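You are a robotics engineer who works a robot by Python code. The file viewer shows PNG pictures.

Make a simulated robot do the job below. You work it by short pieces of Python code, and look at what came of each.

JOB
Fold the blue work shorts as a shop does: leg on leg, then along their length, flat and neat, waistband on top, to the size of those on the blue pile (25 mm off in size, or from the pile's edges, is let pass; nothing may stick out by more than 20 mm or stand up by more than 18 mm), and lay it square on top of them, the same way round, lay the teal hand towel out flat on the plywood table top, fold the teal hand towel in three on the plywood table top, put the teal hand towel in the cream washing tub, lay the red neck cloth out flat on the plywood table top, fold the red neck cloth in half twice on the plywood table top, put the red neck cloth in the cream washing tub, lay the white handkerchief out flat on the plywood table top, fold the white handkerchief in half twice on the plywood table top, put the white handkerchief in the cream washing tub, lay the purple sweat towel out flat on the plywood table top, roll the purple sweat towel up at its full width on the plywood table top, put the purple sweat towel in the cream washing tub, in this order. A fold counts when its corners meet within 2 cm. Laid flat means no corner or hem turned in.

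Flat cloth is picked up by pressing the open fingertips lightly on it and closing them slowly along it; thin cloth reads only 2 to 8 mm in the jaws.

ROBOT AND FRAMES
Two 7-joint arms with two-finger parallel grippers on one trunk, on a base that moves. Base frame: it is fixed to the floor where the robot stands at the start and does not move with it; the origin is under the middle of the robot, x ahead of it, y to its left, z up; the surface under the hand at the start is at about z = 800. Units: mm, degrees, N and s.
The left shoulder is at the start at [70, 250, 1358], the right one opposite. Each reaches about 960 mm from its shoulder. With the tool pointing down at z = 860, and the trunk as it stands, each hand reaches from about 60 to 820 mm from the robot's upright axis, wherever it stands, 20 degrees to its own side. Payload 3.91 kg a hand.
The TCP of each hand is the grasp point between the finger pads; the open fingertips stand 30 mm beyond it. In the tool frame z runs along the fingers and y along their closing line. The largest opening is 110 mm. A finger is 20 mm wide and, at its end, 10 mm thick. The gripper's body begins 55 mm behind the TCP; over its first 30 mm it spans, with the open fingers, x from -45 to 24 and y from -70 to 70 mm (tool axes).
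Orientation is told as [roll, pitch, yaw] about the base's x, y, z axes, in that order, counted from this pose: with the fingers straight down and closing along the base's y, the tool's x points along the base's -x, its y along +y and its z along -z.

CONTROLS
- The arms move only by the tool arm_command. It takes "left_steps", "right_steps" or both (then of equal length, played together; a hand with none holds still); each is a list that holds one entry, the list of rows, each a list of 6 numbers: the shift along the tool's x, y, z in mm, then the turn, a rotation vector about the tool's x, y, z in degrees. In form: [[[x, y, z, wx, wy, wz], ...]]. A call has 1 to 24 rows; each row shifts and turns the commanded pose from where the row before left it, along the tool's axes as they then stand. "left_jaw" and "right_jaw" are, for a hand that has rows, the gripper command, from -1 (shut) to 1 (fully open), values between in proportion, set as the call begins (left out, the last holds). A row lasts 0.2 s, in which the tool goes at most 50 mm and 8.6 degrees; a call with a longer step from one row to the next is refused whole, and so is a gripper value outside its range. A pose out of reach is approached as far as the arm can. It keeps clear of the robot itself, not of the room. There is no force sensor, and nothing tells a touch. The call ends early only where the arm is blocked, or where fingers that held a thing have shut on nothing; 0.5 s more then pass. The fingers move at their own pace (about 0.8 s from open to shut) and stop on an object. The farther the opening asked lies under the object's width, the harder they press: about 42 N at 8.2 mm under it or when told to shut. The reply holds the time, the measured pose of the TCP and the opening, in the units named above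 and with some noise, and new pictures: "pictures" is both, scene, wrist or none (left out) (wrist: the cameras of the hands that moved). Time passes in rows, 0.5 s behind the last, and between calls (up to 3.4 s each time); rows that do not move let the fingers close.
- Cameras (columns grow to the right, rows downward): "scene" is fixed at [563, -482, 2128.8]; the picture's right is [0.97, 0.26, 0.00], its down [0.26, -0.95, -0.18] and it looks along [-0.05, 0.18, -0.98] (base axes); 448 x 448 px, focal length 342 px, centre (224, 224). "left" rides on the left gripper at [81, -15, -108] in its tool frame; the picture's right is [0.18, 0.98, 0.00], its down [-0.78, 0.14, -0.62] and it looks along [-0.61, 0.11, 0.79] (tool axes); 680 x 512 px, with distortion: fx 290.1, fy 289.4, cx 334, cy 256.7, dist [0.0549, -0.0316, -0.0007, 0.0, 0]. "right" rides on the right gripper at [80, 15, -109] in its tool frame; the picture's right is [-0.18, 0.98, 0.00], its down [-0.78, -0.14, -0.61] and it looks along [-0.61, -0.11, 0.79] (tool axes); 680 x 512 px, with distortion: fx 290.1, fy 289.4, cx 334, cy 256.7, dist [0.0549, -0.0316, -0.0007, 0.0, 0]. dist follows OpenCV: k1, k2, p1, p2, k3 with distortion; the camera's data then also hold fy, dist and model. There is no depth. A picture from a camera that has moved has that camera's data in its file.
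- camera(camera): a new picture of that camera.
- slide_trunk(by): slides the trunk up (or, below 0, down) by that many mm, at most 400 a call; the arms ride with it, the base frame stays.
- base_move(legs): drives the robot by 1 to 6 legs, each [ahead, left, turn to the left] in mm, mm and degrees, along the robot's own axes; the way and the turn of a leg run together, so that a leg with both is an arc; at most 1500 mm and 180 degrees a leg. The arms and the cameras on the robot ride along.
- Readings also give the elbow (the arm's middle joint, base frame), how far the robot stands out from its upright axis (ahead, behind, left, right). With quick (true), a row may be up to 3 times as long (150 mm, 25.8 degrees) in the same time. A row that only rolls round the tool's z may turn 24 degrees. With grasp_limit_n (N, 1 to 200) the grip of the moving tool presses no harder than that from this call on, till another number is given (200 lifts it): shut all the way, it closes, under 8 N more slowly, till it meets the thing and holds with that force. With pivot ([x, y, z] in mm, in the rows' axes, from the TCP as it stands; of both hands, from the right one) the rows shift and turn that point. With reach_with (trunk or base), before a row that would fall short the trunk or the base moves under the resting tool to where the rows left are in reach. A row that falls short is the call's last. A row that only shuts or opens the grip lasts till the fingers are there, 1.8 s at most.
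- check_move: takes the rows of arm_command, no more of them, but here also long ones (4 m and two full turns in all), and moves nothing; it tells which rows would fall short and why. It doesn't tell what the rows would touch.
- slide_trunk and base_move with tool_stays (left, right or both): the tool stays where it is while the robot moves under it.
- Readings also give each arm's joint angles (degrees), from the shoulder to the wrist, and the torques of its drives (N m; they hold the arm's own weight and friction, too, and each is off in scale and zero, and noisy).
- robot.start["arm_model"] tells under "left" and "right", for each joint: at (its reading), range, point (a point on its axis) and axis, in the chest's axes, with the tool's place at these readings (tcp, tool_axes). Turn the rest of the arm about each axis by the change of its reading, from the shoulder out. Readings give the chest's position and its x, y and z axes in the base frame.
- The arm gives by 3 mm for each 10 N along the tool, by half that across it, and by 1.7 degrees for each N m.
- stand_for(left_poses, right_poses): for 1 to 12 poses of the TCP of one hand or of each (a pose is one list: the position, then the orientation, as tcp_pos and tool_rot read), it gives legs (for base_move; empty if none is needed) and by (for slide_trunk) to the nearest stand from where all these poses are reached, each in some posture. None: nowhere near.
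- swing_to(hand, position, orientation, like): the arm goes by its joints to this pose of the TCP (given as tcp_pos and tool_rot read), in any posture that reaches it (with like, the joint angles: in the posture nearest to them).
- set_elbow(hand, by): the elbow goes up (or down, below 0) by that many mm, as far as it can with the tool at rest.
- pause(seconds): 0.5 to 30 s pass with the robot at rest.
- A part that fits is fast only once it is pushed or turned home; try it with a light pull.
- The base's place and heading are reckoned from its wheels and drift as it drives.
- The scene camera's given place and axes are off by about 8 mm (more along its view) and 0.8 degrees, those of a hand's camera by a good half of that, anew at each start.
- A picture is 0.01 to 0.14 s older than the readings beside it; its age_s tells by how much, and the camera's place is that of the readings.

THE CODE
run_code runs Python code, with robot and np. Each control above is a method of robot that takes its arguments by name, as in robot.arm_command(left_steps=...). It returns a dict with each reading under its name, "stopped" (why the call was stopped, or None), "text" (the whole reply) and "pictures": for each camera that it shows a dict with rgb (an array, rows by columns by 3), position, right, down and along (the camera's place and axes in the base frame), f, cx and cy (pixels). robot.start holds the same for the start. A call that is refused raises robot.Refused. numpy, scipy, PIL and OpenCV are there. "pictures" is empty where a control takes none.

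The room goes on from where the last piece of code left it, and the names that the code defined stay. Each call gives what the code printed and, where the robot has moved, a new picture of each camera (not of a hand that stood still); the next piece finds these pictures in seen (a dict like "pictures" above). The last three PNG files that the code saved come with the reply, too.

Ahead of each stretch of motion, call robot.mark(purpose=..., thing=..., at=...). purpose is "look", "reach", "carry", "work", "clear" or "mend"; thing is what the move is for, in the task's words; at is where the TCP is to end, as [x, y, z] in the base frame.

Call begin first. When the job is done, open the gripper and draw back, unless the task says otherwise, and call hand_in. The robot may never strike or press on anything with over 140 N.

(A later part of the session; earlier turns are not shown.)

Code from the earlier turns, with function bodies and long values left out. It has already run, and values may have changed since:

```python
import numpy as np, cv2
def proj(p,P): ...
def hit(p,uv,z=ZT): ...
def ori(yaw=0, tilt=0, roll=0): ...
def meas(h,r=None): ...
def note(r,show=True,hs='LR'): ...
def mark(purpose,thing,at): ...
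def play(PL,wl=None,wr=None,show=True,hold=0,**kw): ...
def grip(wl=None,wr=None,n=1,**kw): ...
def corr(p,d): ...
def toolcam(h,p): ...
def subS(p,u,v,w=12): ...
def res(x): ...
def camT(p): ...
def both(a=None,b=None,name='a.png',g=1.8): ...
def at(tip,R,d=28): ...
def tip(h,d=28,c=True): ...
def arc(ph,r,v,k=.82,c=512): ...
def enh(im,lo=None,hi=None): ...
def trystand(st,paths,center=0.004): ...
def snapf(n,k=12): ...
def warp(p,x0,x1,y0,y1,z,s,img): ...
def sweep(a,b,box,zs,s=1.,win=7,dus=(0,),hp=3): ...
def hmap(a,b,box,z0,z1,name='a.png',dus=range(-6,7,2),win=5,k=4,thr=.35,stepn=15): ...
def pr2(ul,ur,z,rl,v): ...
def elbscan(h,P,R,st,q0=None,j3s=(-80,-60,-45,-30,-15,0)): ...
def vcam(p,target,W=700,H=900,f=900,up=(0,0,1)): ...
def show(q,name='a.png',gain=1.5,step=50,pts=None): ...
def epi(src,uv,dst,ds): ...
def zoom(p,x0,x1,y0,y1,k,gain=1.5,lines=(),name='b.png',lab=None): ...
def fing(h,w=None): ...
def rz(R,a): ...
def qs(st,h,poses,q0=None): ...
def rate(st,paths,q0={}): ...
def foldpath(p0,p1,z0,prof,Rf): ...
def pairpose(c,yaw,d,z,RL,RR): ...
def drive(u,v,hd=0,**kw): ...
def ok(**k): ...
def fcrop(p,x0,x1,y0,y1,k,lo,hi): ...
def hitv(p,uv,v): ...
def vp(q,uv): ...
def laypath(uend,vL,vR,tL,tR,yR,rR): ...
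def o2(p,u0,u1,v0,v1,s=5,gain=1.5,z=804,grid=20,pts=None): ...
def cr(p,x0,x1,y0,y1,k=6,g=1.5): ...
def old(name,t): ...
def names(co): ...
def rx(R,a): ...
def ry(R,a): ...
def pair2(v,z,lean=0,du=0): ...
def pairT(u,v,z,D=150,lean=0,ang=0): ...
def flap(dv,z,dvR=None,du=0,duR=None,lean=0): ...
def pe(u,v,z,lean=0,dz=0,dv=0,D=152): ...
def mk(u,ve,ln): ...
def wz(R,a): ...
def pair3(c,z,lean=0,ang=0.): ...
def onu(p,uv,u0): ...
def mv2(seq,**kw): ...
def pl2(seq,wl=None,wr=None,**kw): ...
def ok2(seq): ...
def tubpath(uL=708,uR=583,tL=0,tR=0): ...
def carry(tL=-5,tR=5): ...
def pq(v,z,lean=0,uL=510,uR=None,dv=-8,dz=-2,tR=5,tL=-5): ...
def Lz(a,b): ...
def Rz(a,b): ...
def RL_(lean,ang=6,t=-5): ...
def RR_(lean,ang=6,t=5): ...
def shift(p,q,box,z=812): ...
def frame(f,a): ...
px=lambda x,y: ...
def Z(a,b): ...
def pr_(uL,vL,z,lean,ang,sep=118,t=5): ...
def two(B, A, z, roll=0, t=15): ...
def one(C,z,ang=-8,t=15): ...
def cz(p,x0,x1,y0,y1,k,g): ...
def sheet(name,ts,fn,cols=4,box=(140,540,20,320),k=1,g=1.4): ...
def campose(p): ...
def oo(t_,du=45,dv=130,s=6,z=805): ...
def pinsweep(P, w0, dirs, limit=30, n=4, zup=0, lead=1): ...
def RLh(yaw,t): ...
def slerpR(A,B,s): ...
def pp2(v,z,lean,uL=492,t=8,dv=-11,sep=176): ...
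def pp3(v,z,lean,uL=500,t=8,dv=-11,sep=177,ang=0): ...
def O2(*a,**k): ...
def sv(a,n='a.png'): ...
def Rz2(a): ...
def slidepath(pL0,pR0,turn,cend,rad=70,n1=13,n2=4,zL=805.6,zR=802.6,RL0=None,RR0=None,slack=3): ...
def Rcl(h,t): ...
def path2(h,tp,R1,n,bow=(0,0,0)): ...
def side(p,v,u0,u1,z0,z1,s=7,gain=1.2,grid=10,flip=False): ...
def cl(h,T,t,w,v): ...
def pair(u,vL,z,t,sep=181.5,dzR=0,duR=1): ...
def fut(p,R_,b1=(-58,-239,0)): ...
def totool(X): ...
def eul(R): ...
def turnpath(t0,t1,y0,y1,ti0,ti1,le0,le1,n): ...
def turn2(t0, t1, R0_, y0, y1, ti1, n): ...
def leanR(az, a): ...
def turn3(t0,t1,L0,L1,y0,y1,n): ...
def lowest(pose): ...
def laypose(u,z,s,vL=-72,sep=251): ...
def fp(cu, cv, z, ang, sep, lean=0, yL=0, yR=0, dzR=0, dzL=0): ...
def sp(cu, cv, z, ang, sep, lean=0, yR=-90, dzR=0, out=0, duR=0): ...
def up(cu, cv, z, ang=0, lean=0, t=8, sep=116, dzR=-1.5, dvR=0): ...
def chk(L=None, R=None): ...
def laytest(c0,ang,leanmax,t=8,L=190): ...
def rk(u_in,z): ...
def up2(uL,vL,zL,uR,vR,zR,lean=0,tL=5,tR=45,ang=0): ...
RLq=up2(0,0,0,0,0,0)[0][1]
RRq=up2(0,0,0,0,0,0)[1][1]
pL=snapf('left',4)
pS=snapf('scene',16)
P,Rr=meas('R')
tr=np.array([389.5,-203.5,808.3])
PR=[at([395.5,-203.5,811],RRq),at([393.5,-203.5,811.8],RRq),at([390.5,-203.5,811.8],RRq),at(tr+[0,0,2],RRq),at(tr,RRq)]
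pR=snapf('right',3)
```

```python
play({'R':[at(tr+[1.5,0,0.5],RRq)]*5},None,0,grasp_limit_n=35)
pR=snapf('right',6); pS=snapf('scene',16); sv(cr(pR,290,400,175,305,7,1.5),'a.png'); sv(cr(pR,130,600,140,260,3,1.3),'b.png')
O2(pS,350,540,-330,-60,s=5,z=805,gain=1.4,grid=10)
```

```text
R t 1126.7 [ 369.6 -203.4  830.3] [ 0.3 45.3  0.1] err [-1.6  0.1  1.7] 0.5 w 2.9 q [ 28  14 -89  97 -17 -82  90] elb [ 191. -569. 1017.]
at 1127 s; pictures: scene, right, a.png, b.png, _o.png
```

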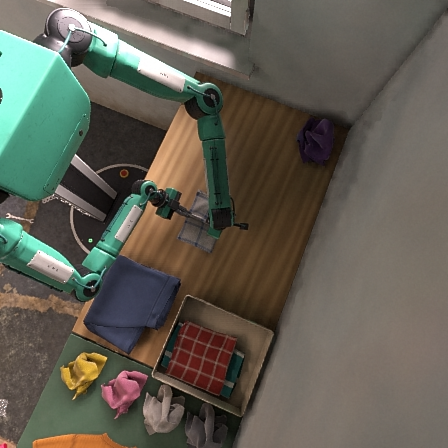

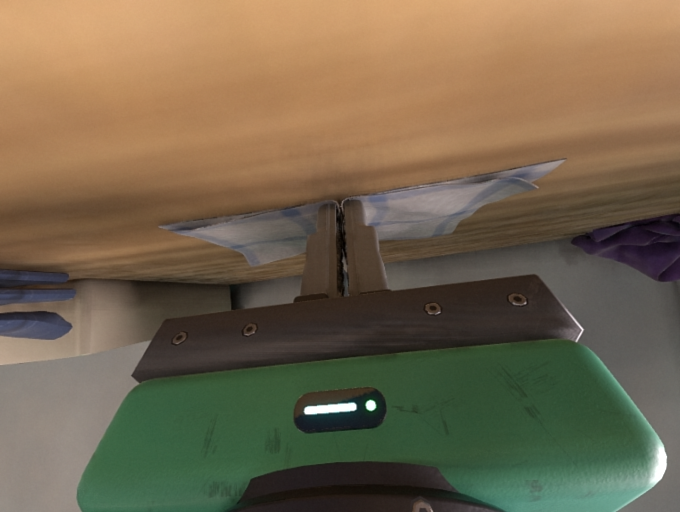

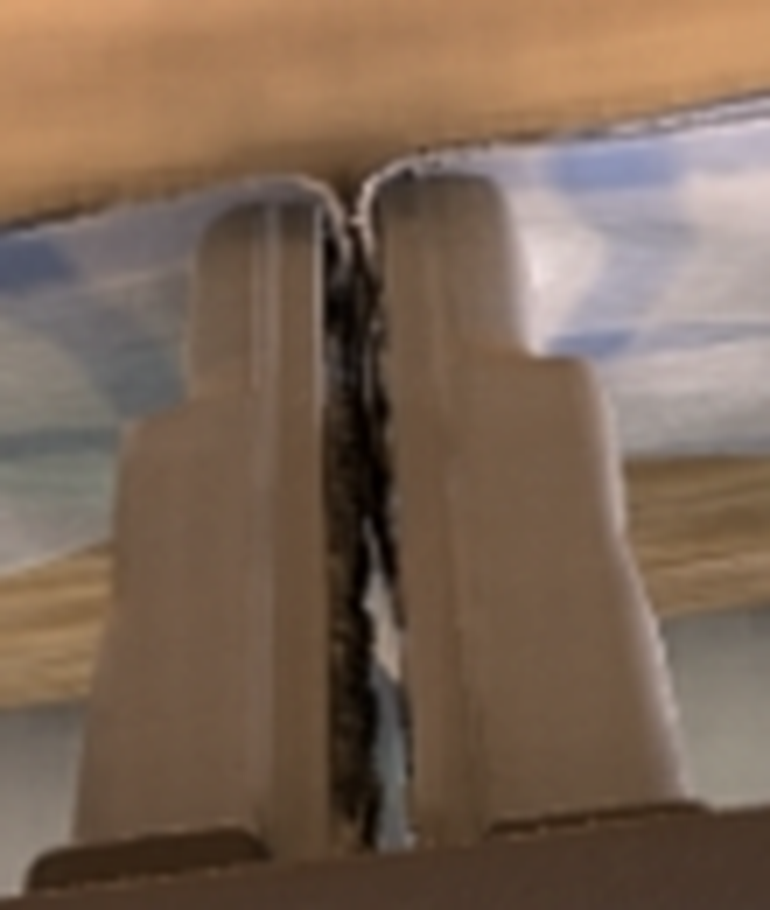

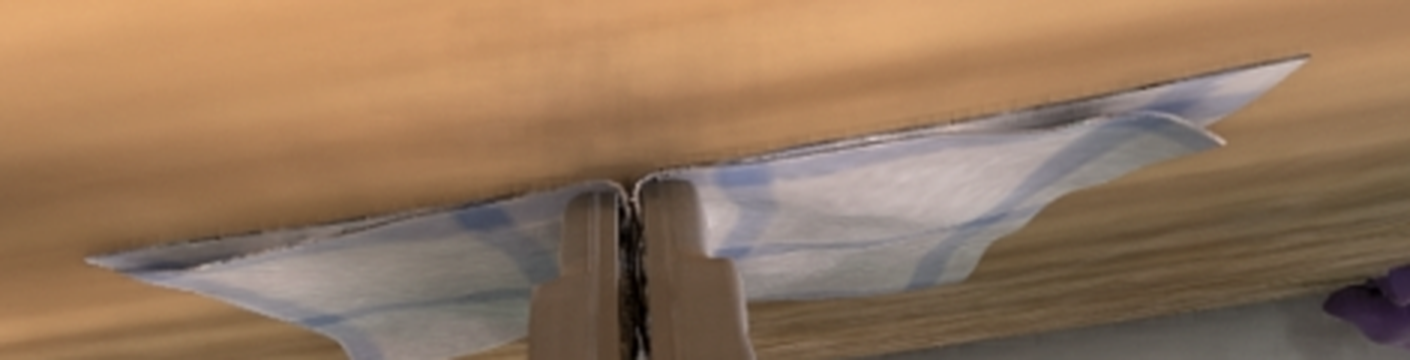

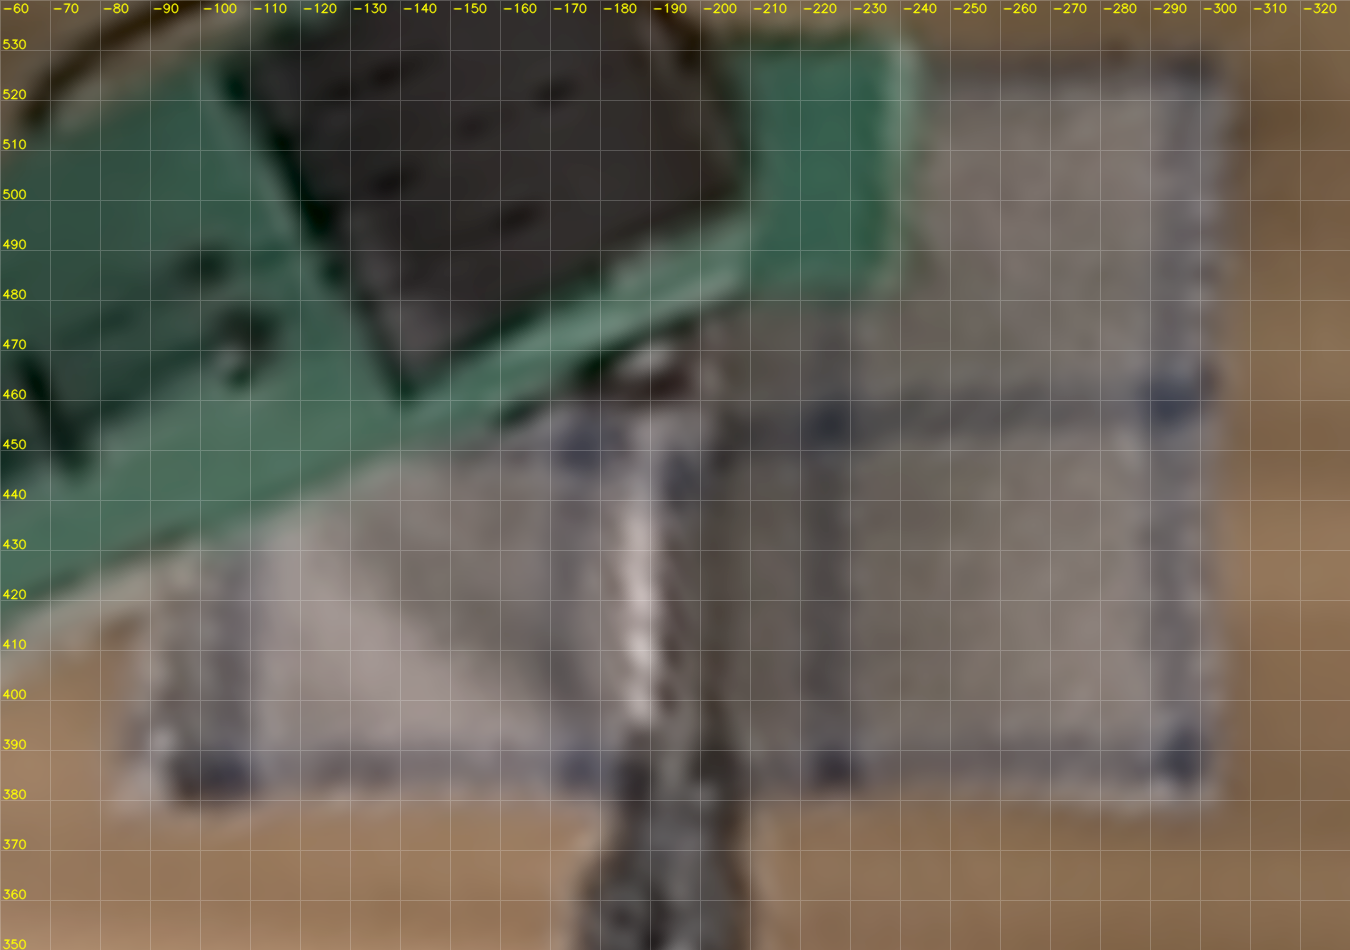

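```python
mark('work','white handkerchief',[508,-210,818])
def fp2(v,z,lean,du=0):
    a,b=up2(508+du,v,z,390.5+du,v-4.8,z+2.6,0)
    # turn both about the line along u through the left tip
    c=np.array([0,v,z]); Q=rx(np.eye(3),lean)
    f=lambda p:(c+Q@(p[0]-c),Q@p[1])
    return f(a),f(b)
def low2(p):
    P,Rm=p; return min(lowest(p),(P+Rm@np.array([80,15,-109]))[2]-22)
for lean in (-30,-36,-42): print(lean,[round(low2(x)) for x in fp2(-210,818,lean)])
pts=[(-198.7,810),(-198.7,822),(-198.7,840),(-198.7,860),(-199,882),(-202,903),(-210,921),(-226,934),(-250,941),(-280,943),(-310,943),(-338,942),(-359,940),(-372,937),(-376,934)]
seq=[fp2(v,z,0) for v,z in pts]; PL=[s[0] for s in seq]; PR=[s[1] for s in seq]
if ok(L=PL,R=PR):
    play({'L':PL,'R':PR}); note(robot.pause(seconds=0.6),False)
pR=snapf('right',3); pL=snapf('left',3)
sv(cr(pL,240,440,20,240,4,1.4),'a.png'); sv(cr(pR,220,440,0,240,5,1.3),'b.png')
```

```text
-30 [853, 824]
-36 [842, 816]
-42 [831, 807]
7 rows: every row is in reach
L t 1130.7 [ 509.9 -377.7  961.5] [-179.9    4.8    0.1] err [-0.6 -1.7 -0.4] 0.2 w 2.9 q [  65   -3  -86   65   69  -86 -111] elb [ 375.  -38. 1198.]
R t 1130.7 [ 369.5 -382.5  955.9] [ 0.2 45.2  0. ] err [-1.2 -1.7 -0.5] 0.3 w 2.9 q [ 32  42 -82 129  -8 -85  84] elb [ 169. -746. 1103.]
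at 1132 s; pictures: scene, right, left, a.png, b.png
```

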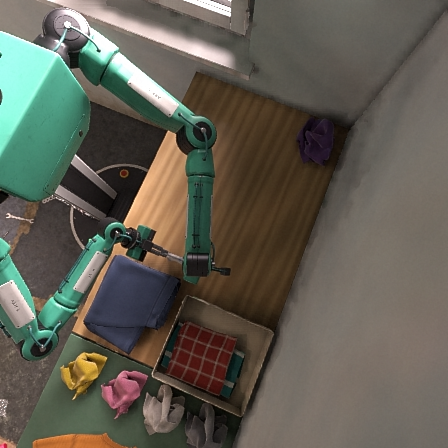

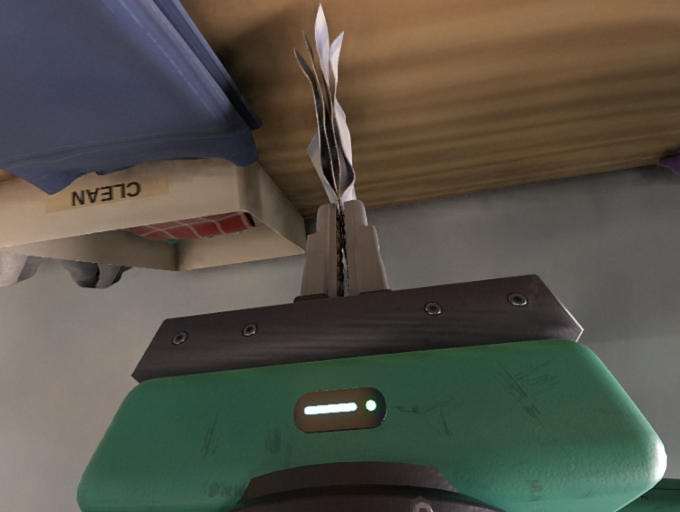

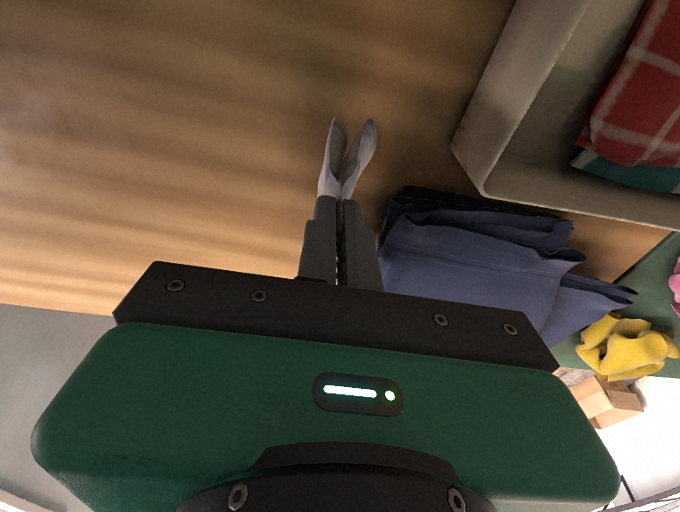

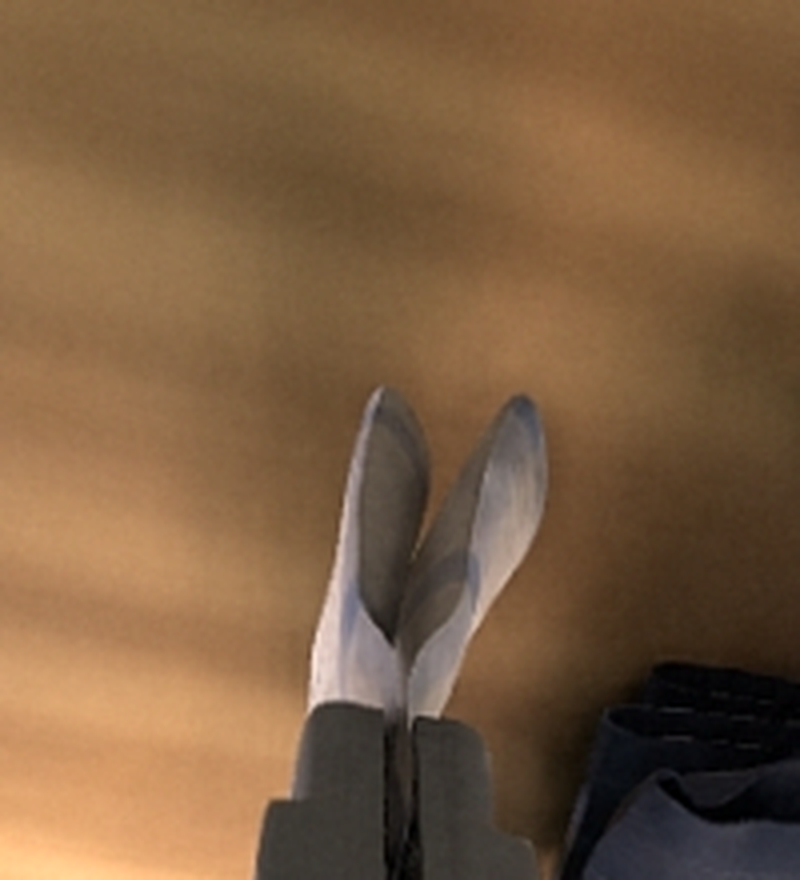

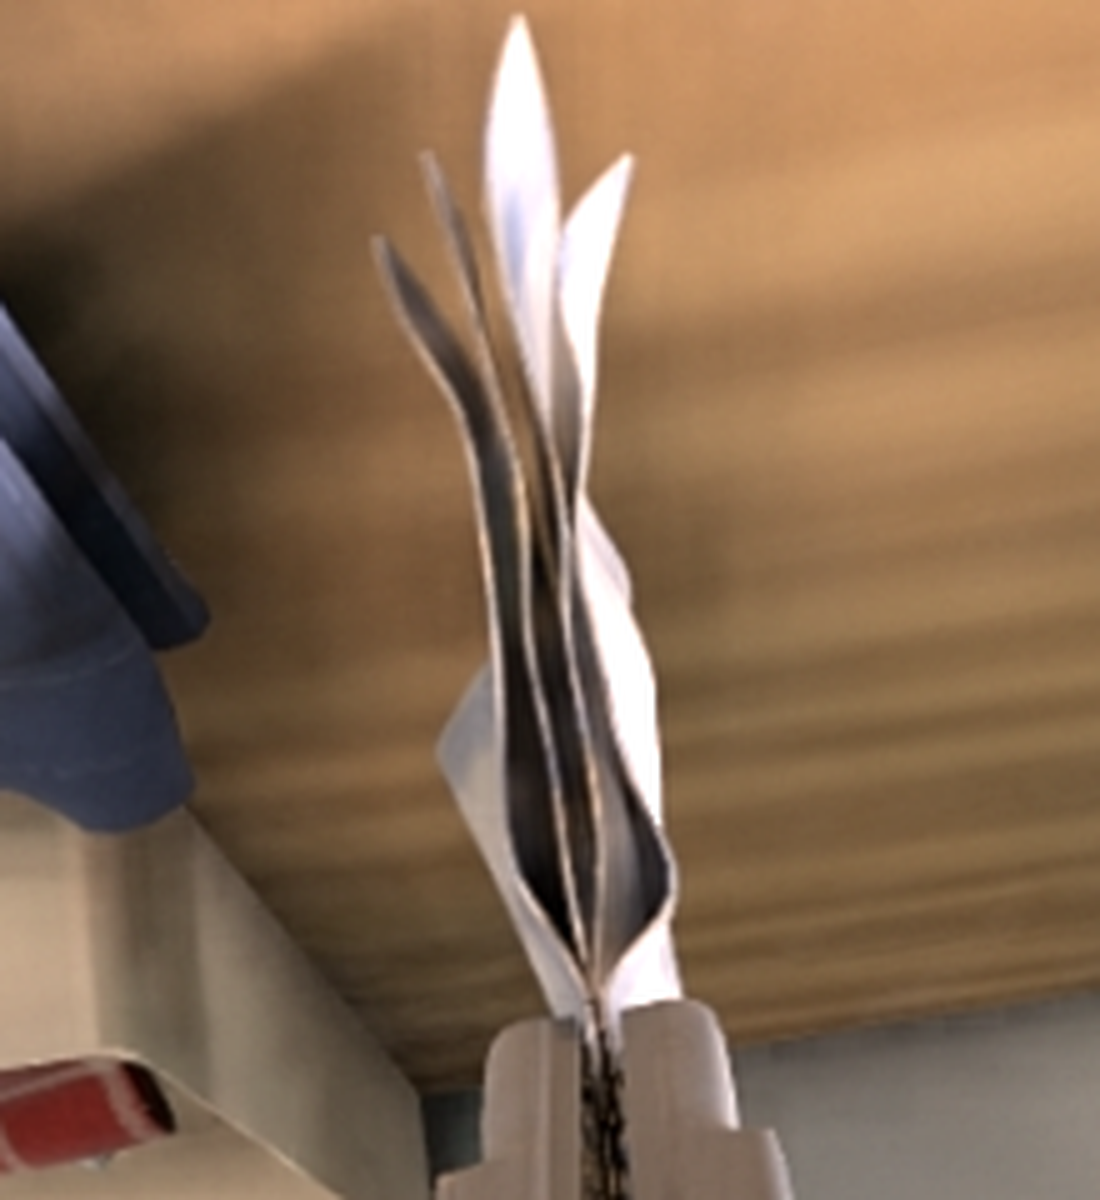

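```python
def hitu(p,uv,u):
    X=hit(p,uv,700.); o=p['position']; d=X-o; return o+d*(u-o[0])/d[0]
for nm,uv,u in (('D',(323.6,3),380),('B',(346,31),383),('C',(305,30),381),('A',(295,47),386)): print(nm,hitu(pR,uv,u))
pts=[(-376,927,0),(-372,920,0),(-362,915,0),(-348,911,-2),(-333,907,-5),(-318,902,-8),(-304,894,-12),(-291,883,-16),(-279,871,-20),(-267,859,-24),(-255,847,-28),(-243,835,-31),(-231,826,-34),(-220,821,-36),(-211,819,-37),(-206,818.5,-37)]
seq=[fp2(v,z,l) for v,z,l in pts]; PL=[s[0] for s in seq]; PR=[s[1] for s in seq]
print(ok(L=PL,R=PR),min(low2(p) for p in PR))
```

```text
D [ 380.  -376.1  813. ]
B [ 383.  -365.8  830.3]
C [ 381.  -388.7  826. ]
A [ 386.  -396.4  830.4]
6 rows: every row is in reach
True 814.6566273228077
at 1132 s; pictures: scene
```

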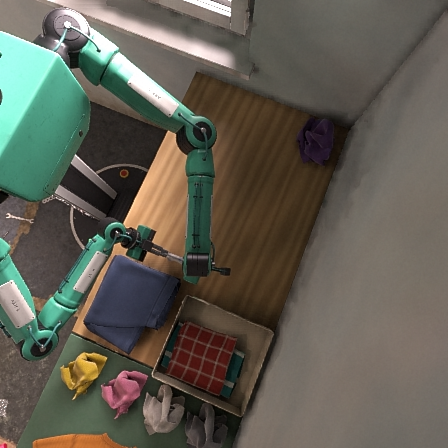

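```python
pts=[(-374,929,0),(-367,923,0),(-355,918,0),(-341,914,-2),(-326,910,-4),(-311,906,-6),(-296,901,-9),(-282,894,-12),(-269,884,-16),(-257,872,-20),(-245,859,-24),(-234,847,-28),(-223,835,-31),(-213,826,-34),(-205,821,-36),(-199,819,-37),(-196,818.5,-37)]
seq=[fp2(v,z,l) for v,z,l in pts]; PL=[s[0] for s in seq]; PR=[s[1] for s in seq]
if ok(L=PL,R=PR): play({'L':PL,'R':PR})
pR=snapf('right',5); pL=snapf('left',3); pS=snapf('scene',12)
sv(cr(pR,130,400,60,260,5,1.3),'b.png')
O2(pS,340,560,-350,-120,s=4.5,z=806,gain=1.4,grid=10)
```

```text
6 rows: every row is in reach
L t 1136.2 [ 510.5 -180.2  841.3] [179.8   4.8  36.9] err [ 0.  -1.   0.5] 0.2 w 2.9 q [  44   28  -72   75   88  -54 -151] elb [ 271.  179. 1108.]
R t 1136.2 [ 369.9 -188.1  839.3] [  0.   44.8 -36.8] err [-0.8 -1.8  0. ] 0.3 w 2.9 q [  32    0  -95   82  -16 -109   70] elb [ 219. -471. 1025.]
at 1136 s; pictures: scene, right, left, b.png, _o.png
```

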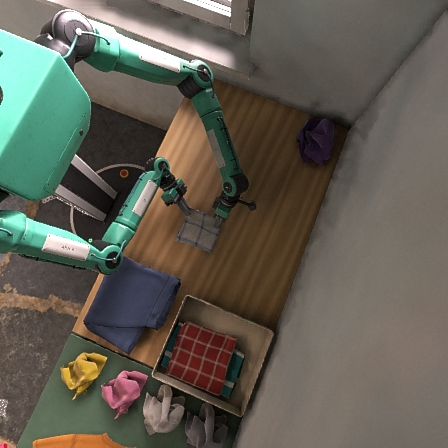

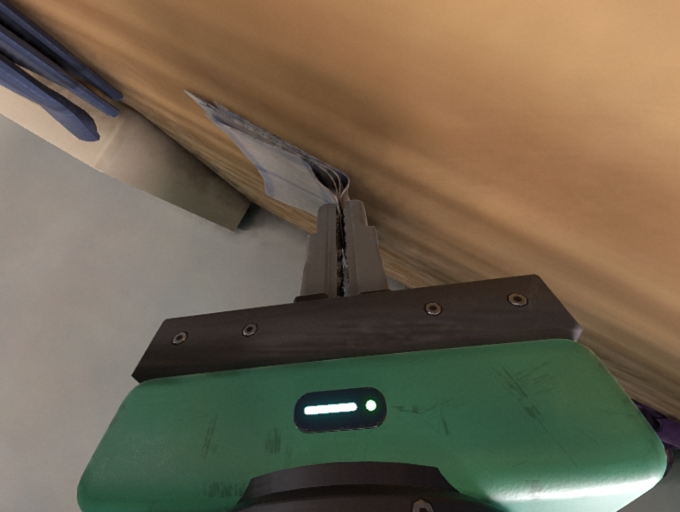

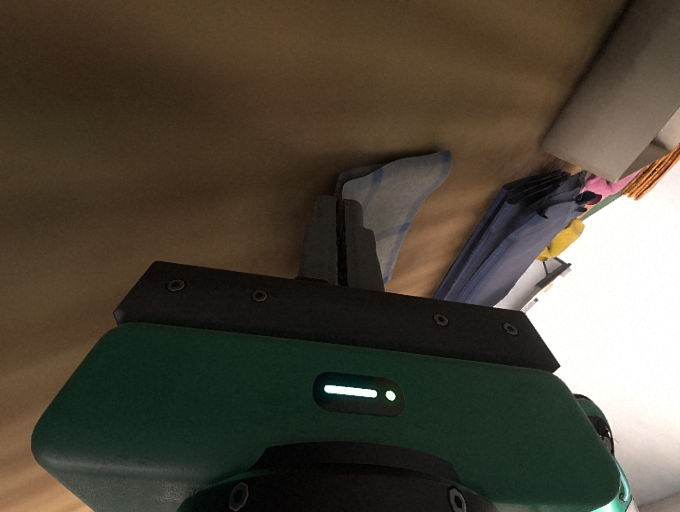

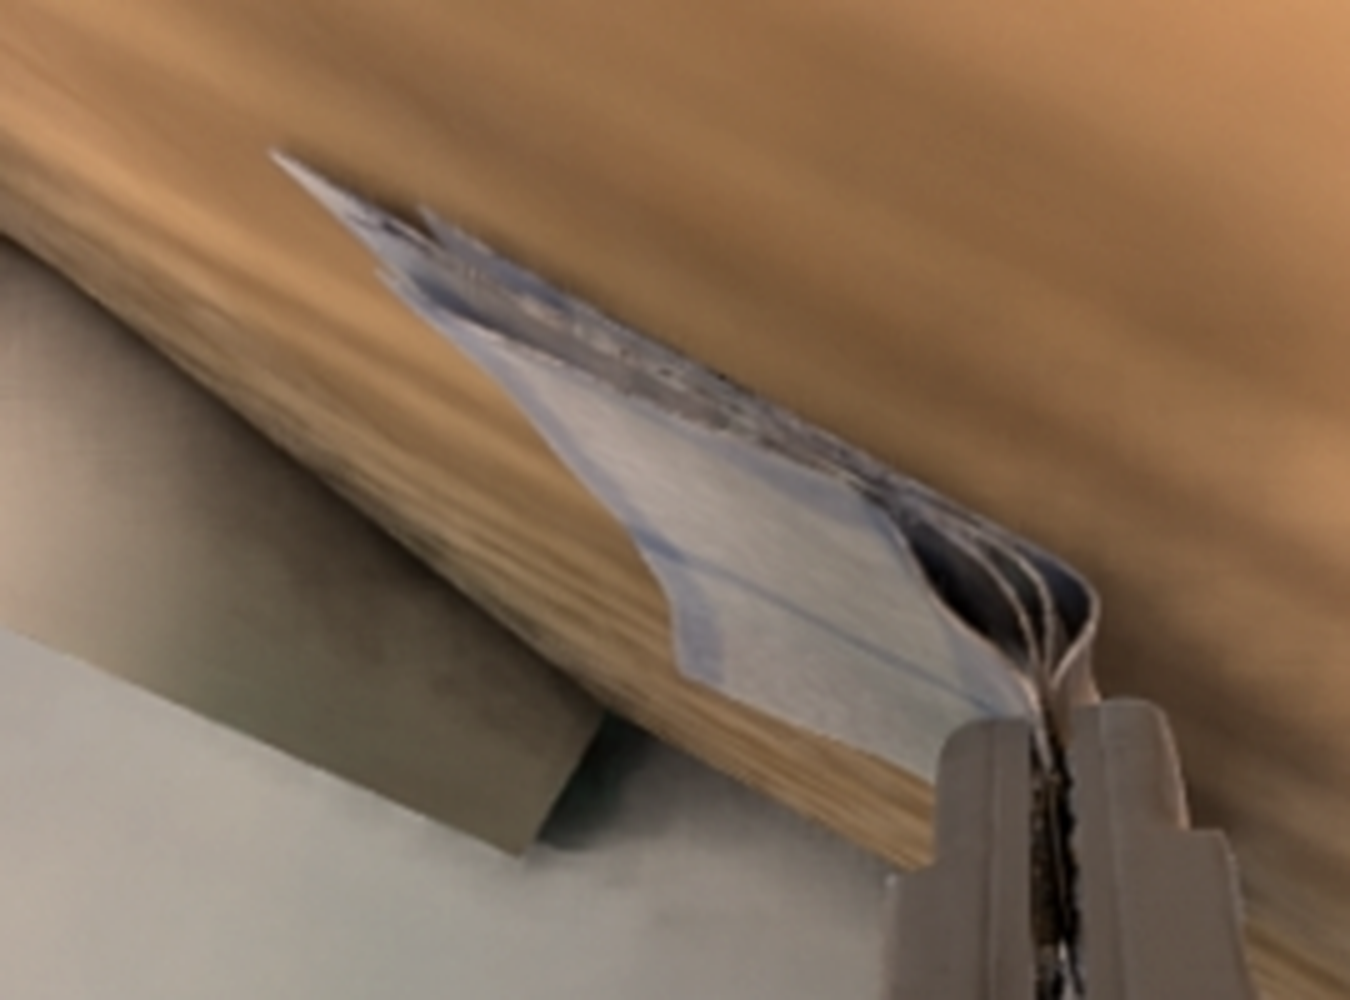

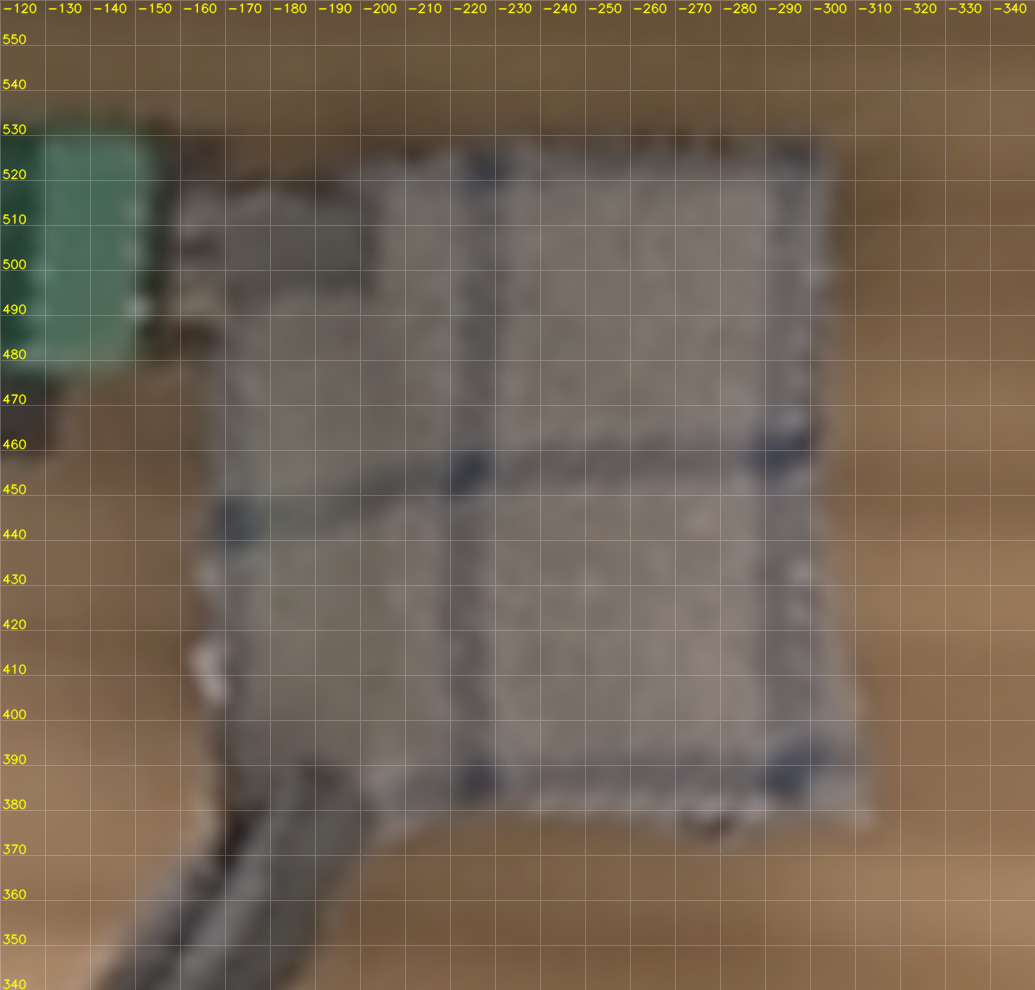

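```python
mark('mend','white handkerchief',[364,-283,806])
tL=tip('L'); RLn=PL[-1][1]; zl=RLn[:,2]
P1=[at(tL+[0,0,2],RLn),at(tL+[0,0,3],RLn)]+[at(tL+[s*.25,0,3]-zl*s,RLn) for s in (10,28,50,68)]
RLp=rx(ry(ori(-180,0,0),8),14)
p0=P1[-1][0]+P1[-1][1][:,2]*28
P2=[]
n=14
for i in range(1,n+1):
    s=i/n; s=.5*s+.5*(3*s*s-2*s**3)
    P2.append(at(p0+(np.array([385,-300,850])-p0)*s+np.array([60,-25,45])*4*s*(1-s),slerpR(RLn,RLp,s)))
print(ok(L=P1+P2))
# clearance between the two grippers
def boxpts(pose,h):
    P,Rm=pose; g=[[x,y,z] for x in np.linspace(-45,24,4) for y in np.linspace(-70,70,7) for z in(-55,-85,-115)]
    g+=[[x,y,z] for x in(-10,10) for y in(-15,15) for z in(-40,-20,0,15,30)]
    g+=[[80+dx,(15 if h=='R' else -15)+dy,-109+dz] for dx in(-15,15) for dy in(-15,15) for dz in(-15,15)]
    g+=[[45*np.cos(a),45*np.sin(a),z] for a in np.linspace(0,6.28,9) for z in(-140,-180,-220)]
    return P+np.array(g)@Rm.T
def gap(a,b):
    A,B=boxpts(a,'L'),boxpts(b,'R'); return np.sqrt(((A[:,None]-B[None])**2).sum(-1)).min()
mr=meas('R'); print([round(gap(p,mr)) for p in P1+P2], round(gap(at([364,-283,806],RLp),mr)))
```

```text
9 rows: every row is in reach
True
[100, 100, 103, 111, 125, 137, 140, 143, 144, 144, 143, 139, 129, 115, 98, 80, 64, 53, 51, 51] 15
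at 1136 s; pictures: scene
```

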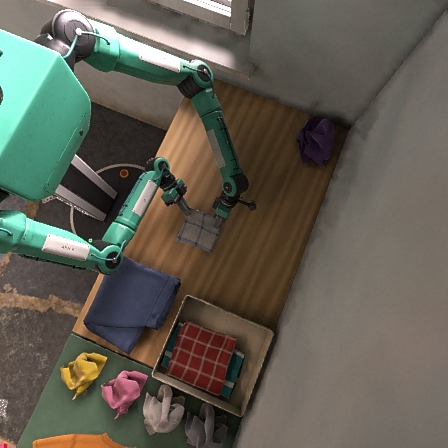

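```python
play({'L':P1},20,None)
play({'L':P2},0,None)
pR=snapf('right',6); pL=snapf('left',8); pS=snapf('scene',8)
sv(cr(pR,165,265,70,140,12,1.4),'b.png')
O2(pL,350,430,-340,-230,s=10,z=806,gain=1.3,grid=10); print(pL['position'])
```

```text
L t 1137.8 [ 532.9 -139.3  898. ] [179.8   4.9  37. ] err [-0.4 -0.9  0.1] 0.1 w 19.8 q [  47   33  -69   80   91  -60 -151] elb [ 274.  211. 1135.]
L t 1141.1 [ 388.8 -308.5  877. ] [179.8   7.8 -14.1] err [-0.1 -1.8  0.1] 0.3 w 0.0 q [ 58   2 -97  80  66 -92 -96] elb [ 353.   -0. 1151.]
[ 484.9 -318.   980.2]
at 1141 s; pictures: scene, left, b.png, _o.png
```

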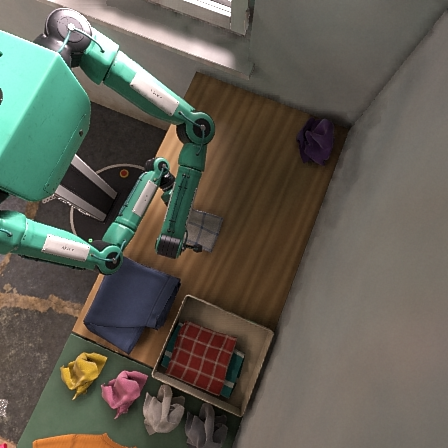

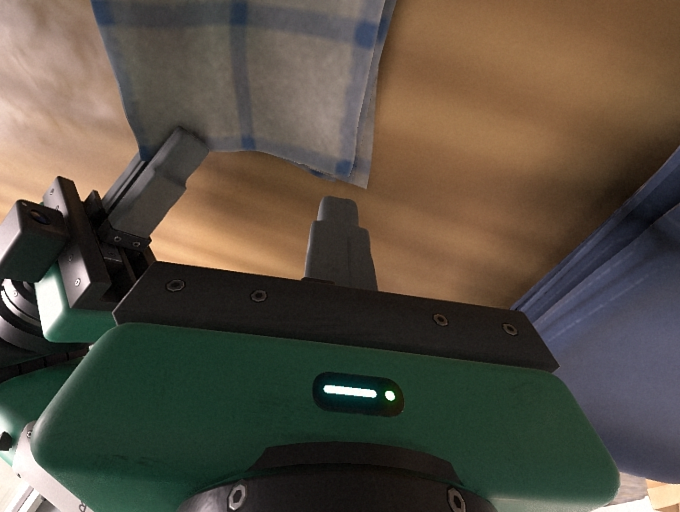

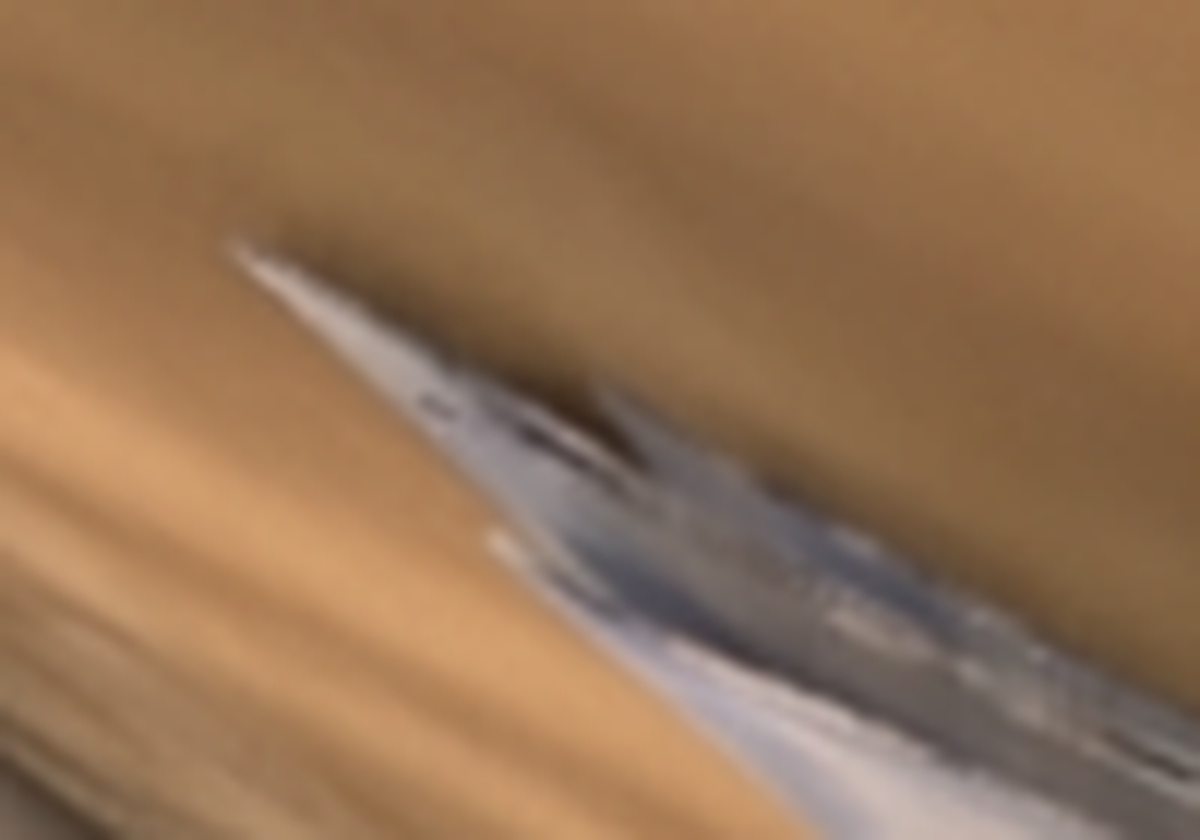

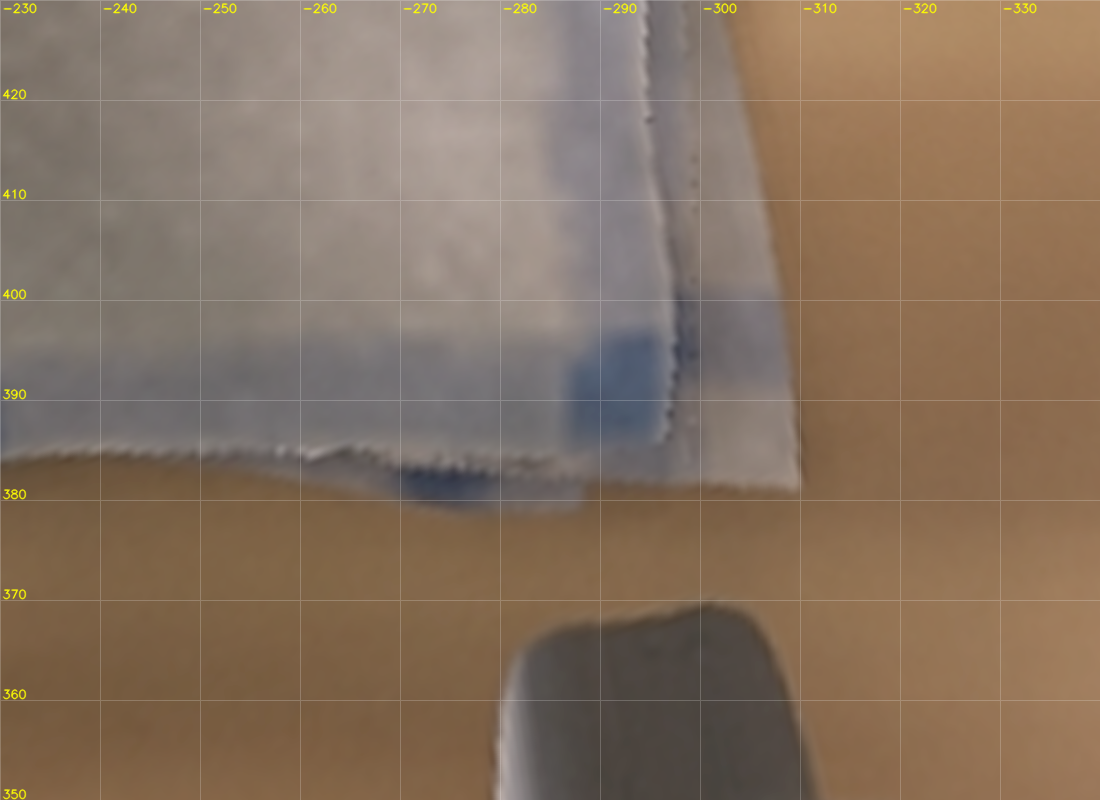

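```python
RLp=rx(ry(ori(-180,0,0),8),17)
mr=meas('R'); print(gap(at([371,-277,808],RLp),mr))
PL=[at([378,-292,835],slerpR(meas('L')[1],RLp,.5)),at([371,-282,822],RLp),at([369.5,-277.5,814],RLp),at([370,-277,810.5],RLp)]
if ok(L=PL): play({'L':PL})
pR=snapf('right',6); pL=snapf('left',8)
sv(cr(pR,165,305,40,160,8,1.4),'b.png')
O2(pL,350,430,-340,-230,s=10,z=806,gain=1.3,grid=10); print(tip('L',c=False))
```

```text
16.099228440559056
2 rows: every row is in reach
L t 1143.0 [ 374.3 -286.   836.9] [179.7   8.  -17.2] err [ 0.4 -0.9 -0.1] 0.4 w 0.0 q [  55    3 -100   78   63  -91  -96] elb [ 342.    6. 1134.]
[ 370.5 -277.7  810.4]
at 1143 s; pictures: scene, left, b.png, _o.png
```

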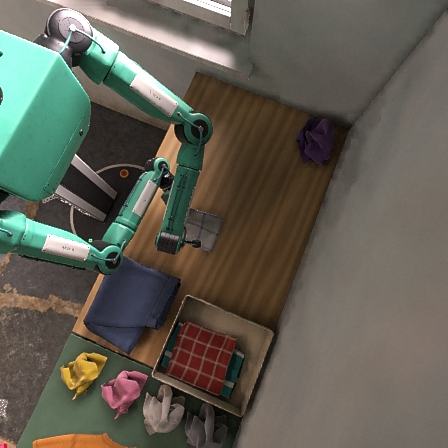

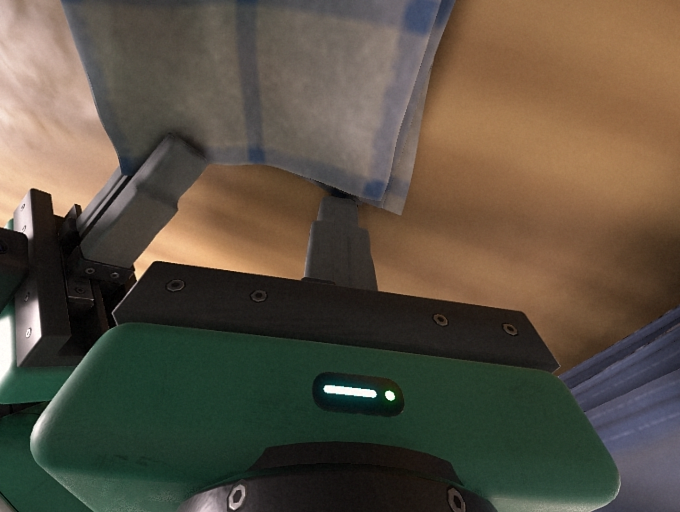

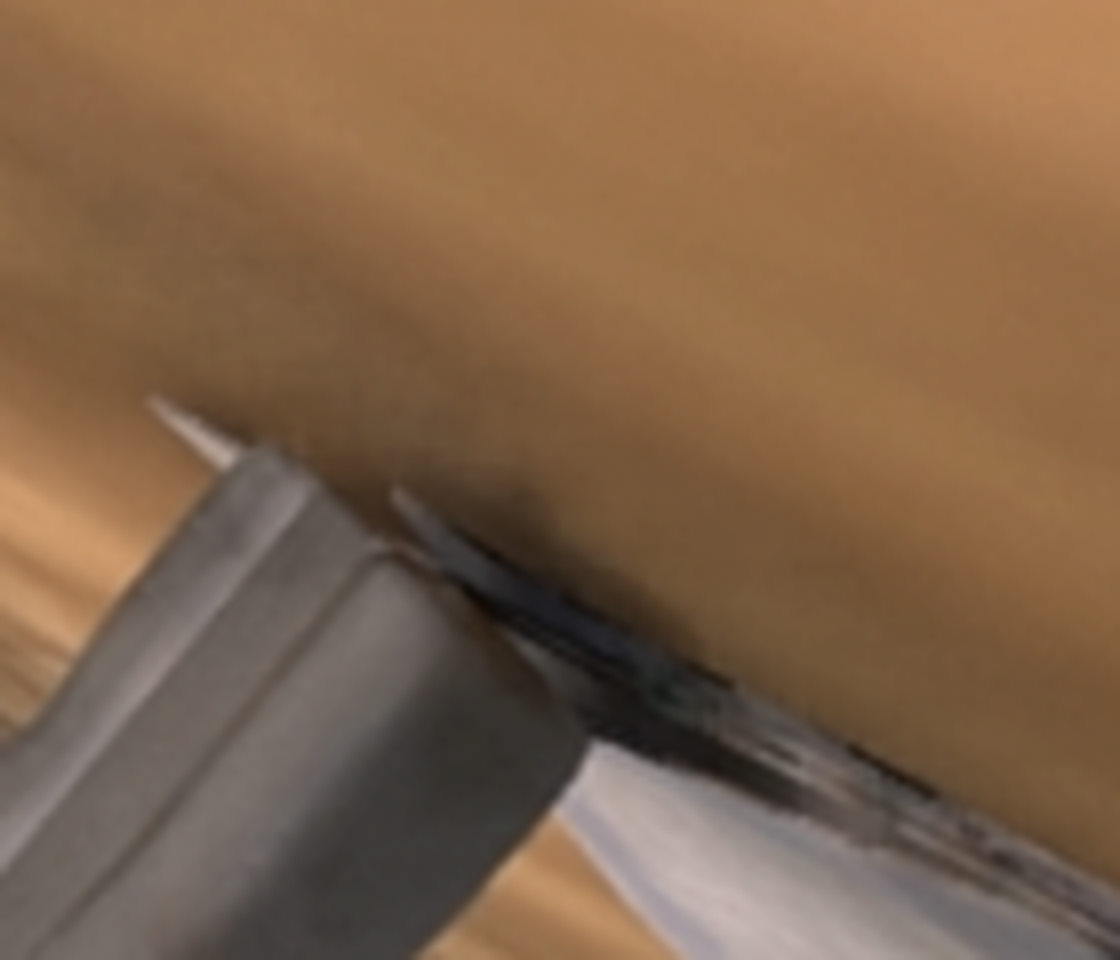

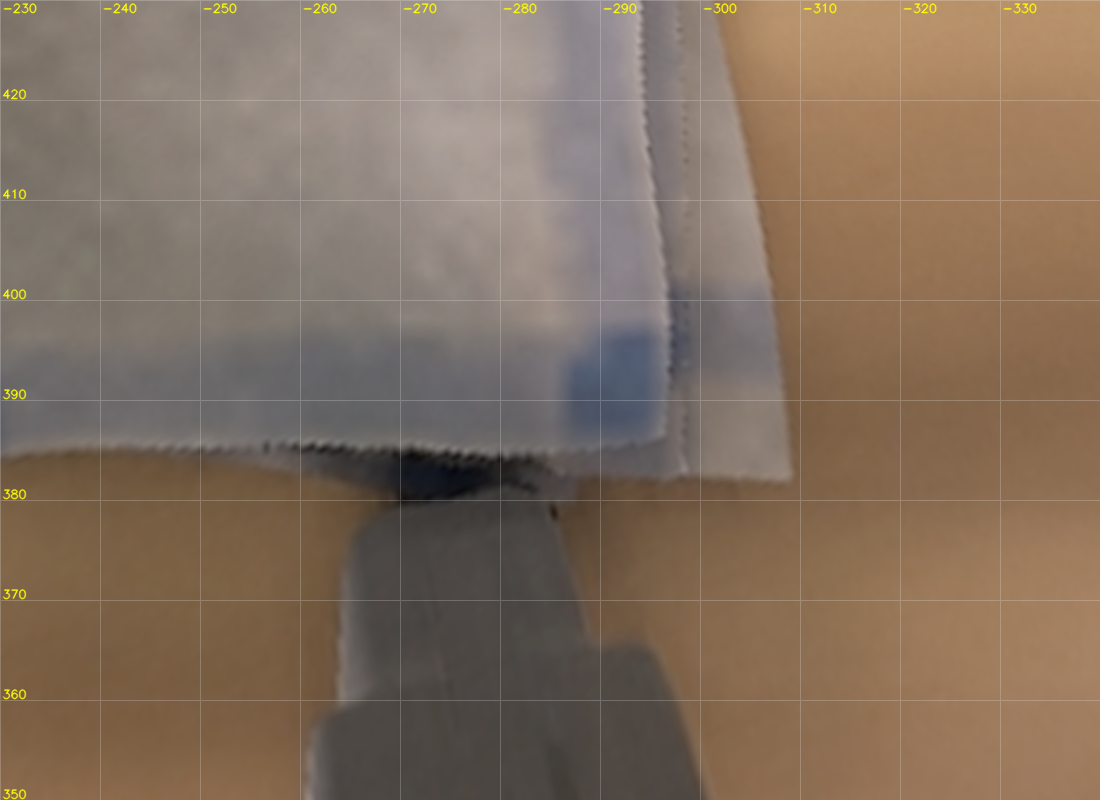

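```python
tR=tip('R'); RRn=fp2(-196,818.5,-37)[1][1]
pin=at([370.9,-277,805.8],RLp)
PL=[at([370.8,-277,808.5],RLp),pin,pin]+[pin]*4
PR=[at(tR,RRn)]*3+[at(tR+[0,d,0],RRn) for d in (2,4.5,7,9)]
play({'L':PL,'R':PR})
pR=snapf('right',4); pL=snapf('left',6)
sv(cr(pR,165,385,40,230,5,1.4),'b.png')
O2(pL,350,430,-340,-230,s=10,z=806,gain=1.3,grid=10); print(tip('L',c=False),tip('R',c=False))
```

```text
L t 1144.7 [ 375.2 -286.1  834.9] [179.7   7.9 -17.3] err [ 0.4 -1.   2.6] 0.5 w 0.0 q [  55    3 -100   77   63  -91  -96] elb [ 341.    5. 1134.]
R t 1144.7 [ 369.9 -179.5  839. ] [ -0.1  44.8 -36.8] err [-0.8 -2.1 -0.3] 0.3 w 2.9 q [  32   -2  -95   80  -16 -109   70] elb [ 218. -462. 1025.]
[ 371.4 -277.8  808.4] [ 389.6 -191.4  823.1]
at 1145 s; pictures: scene, right, b.png, _o.png
```

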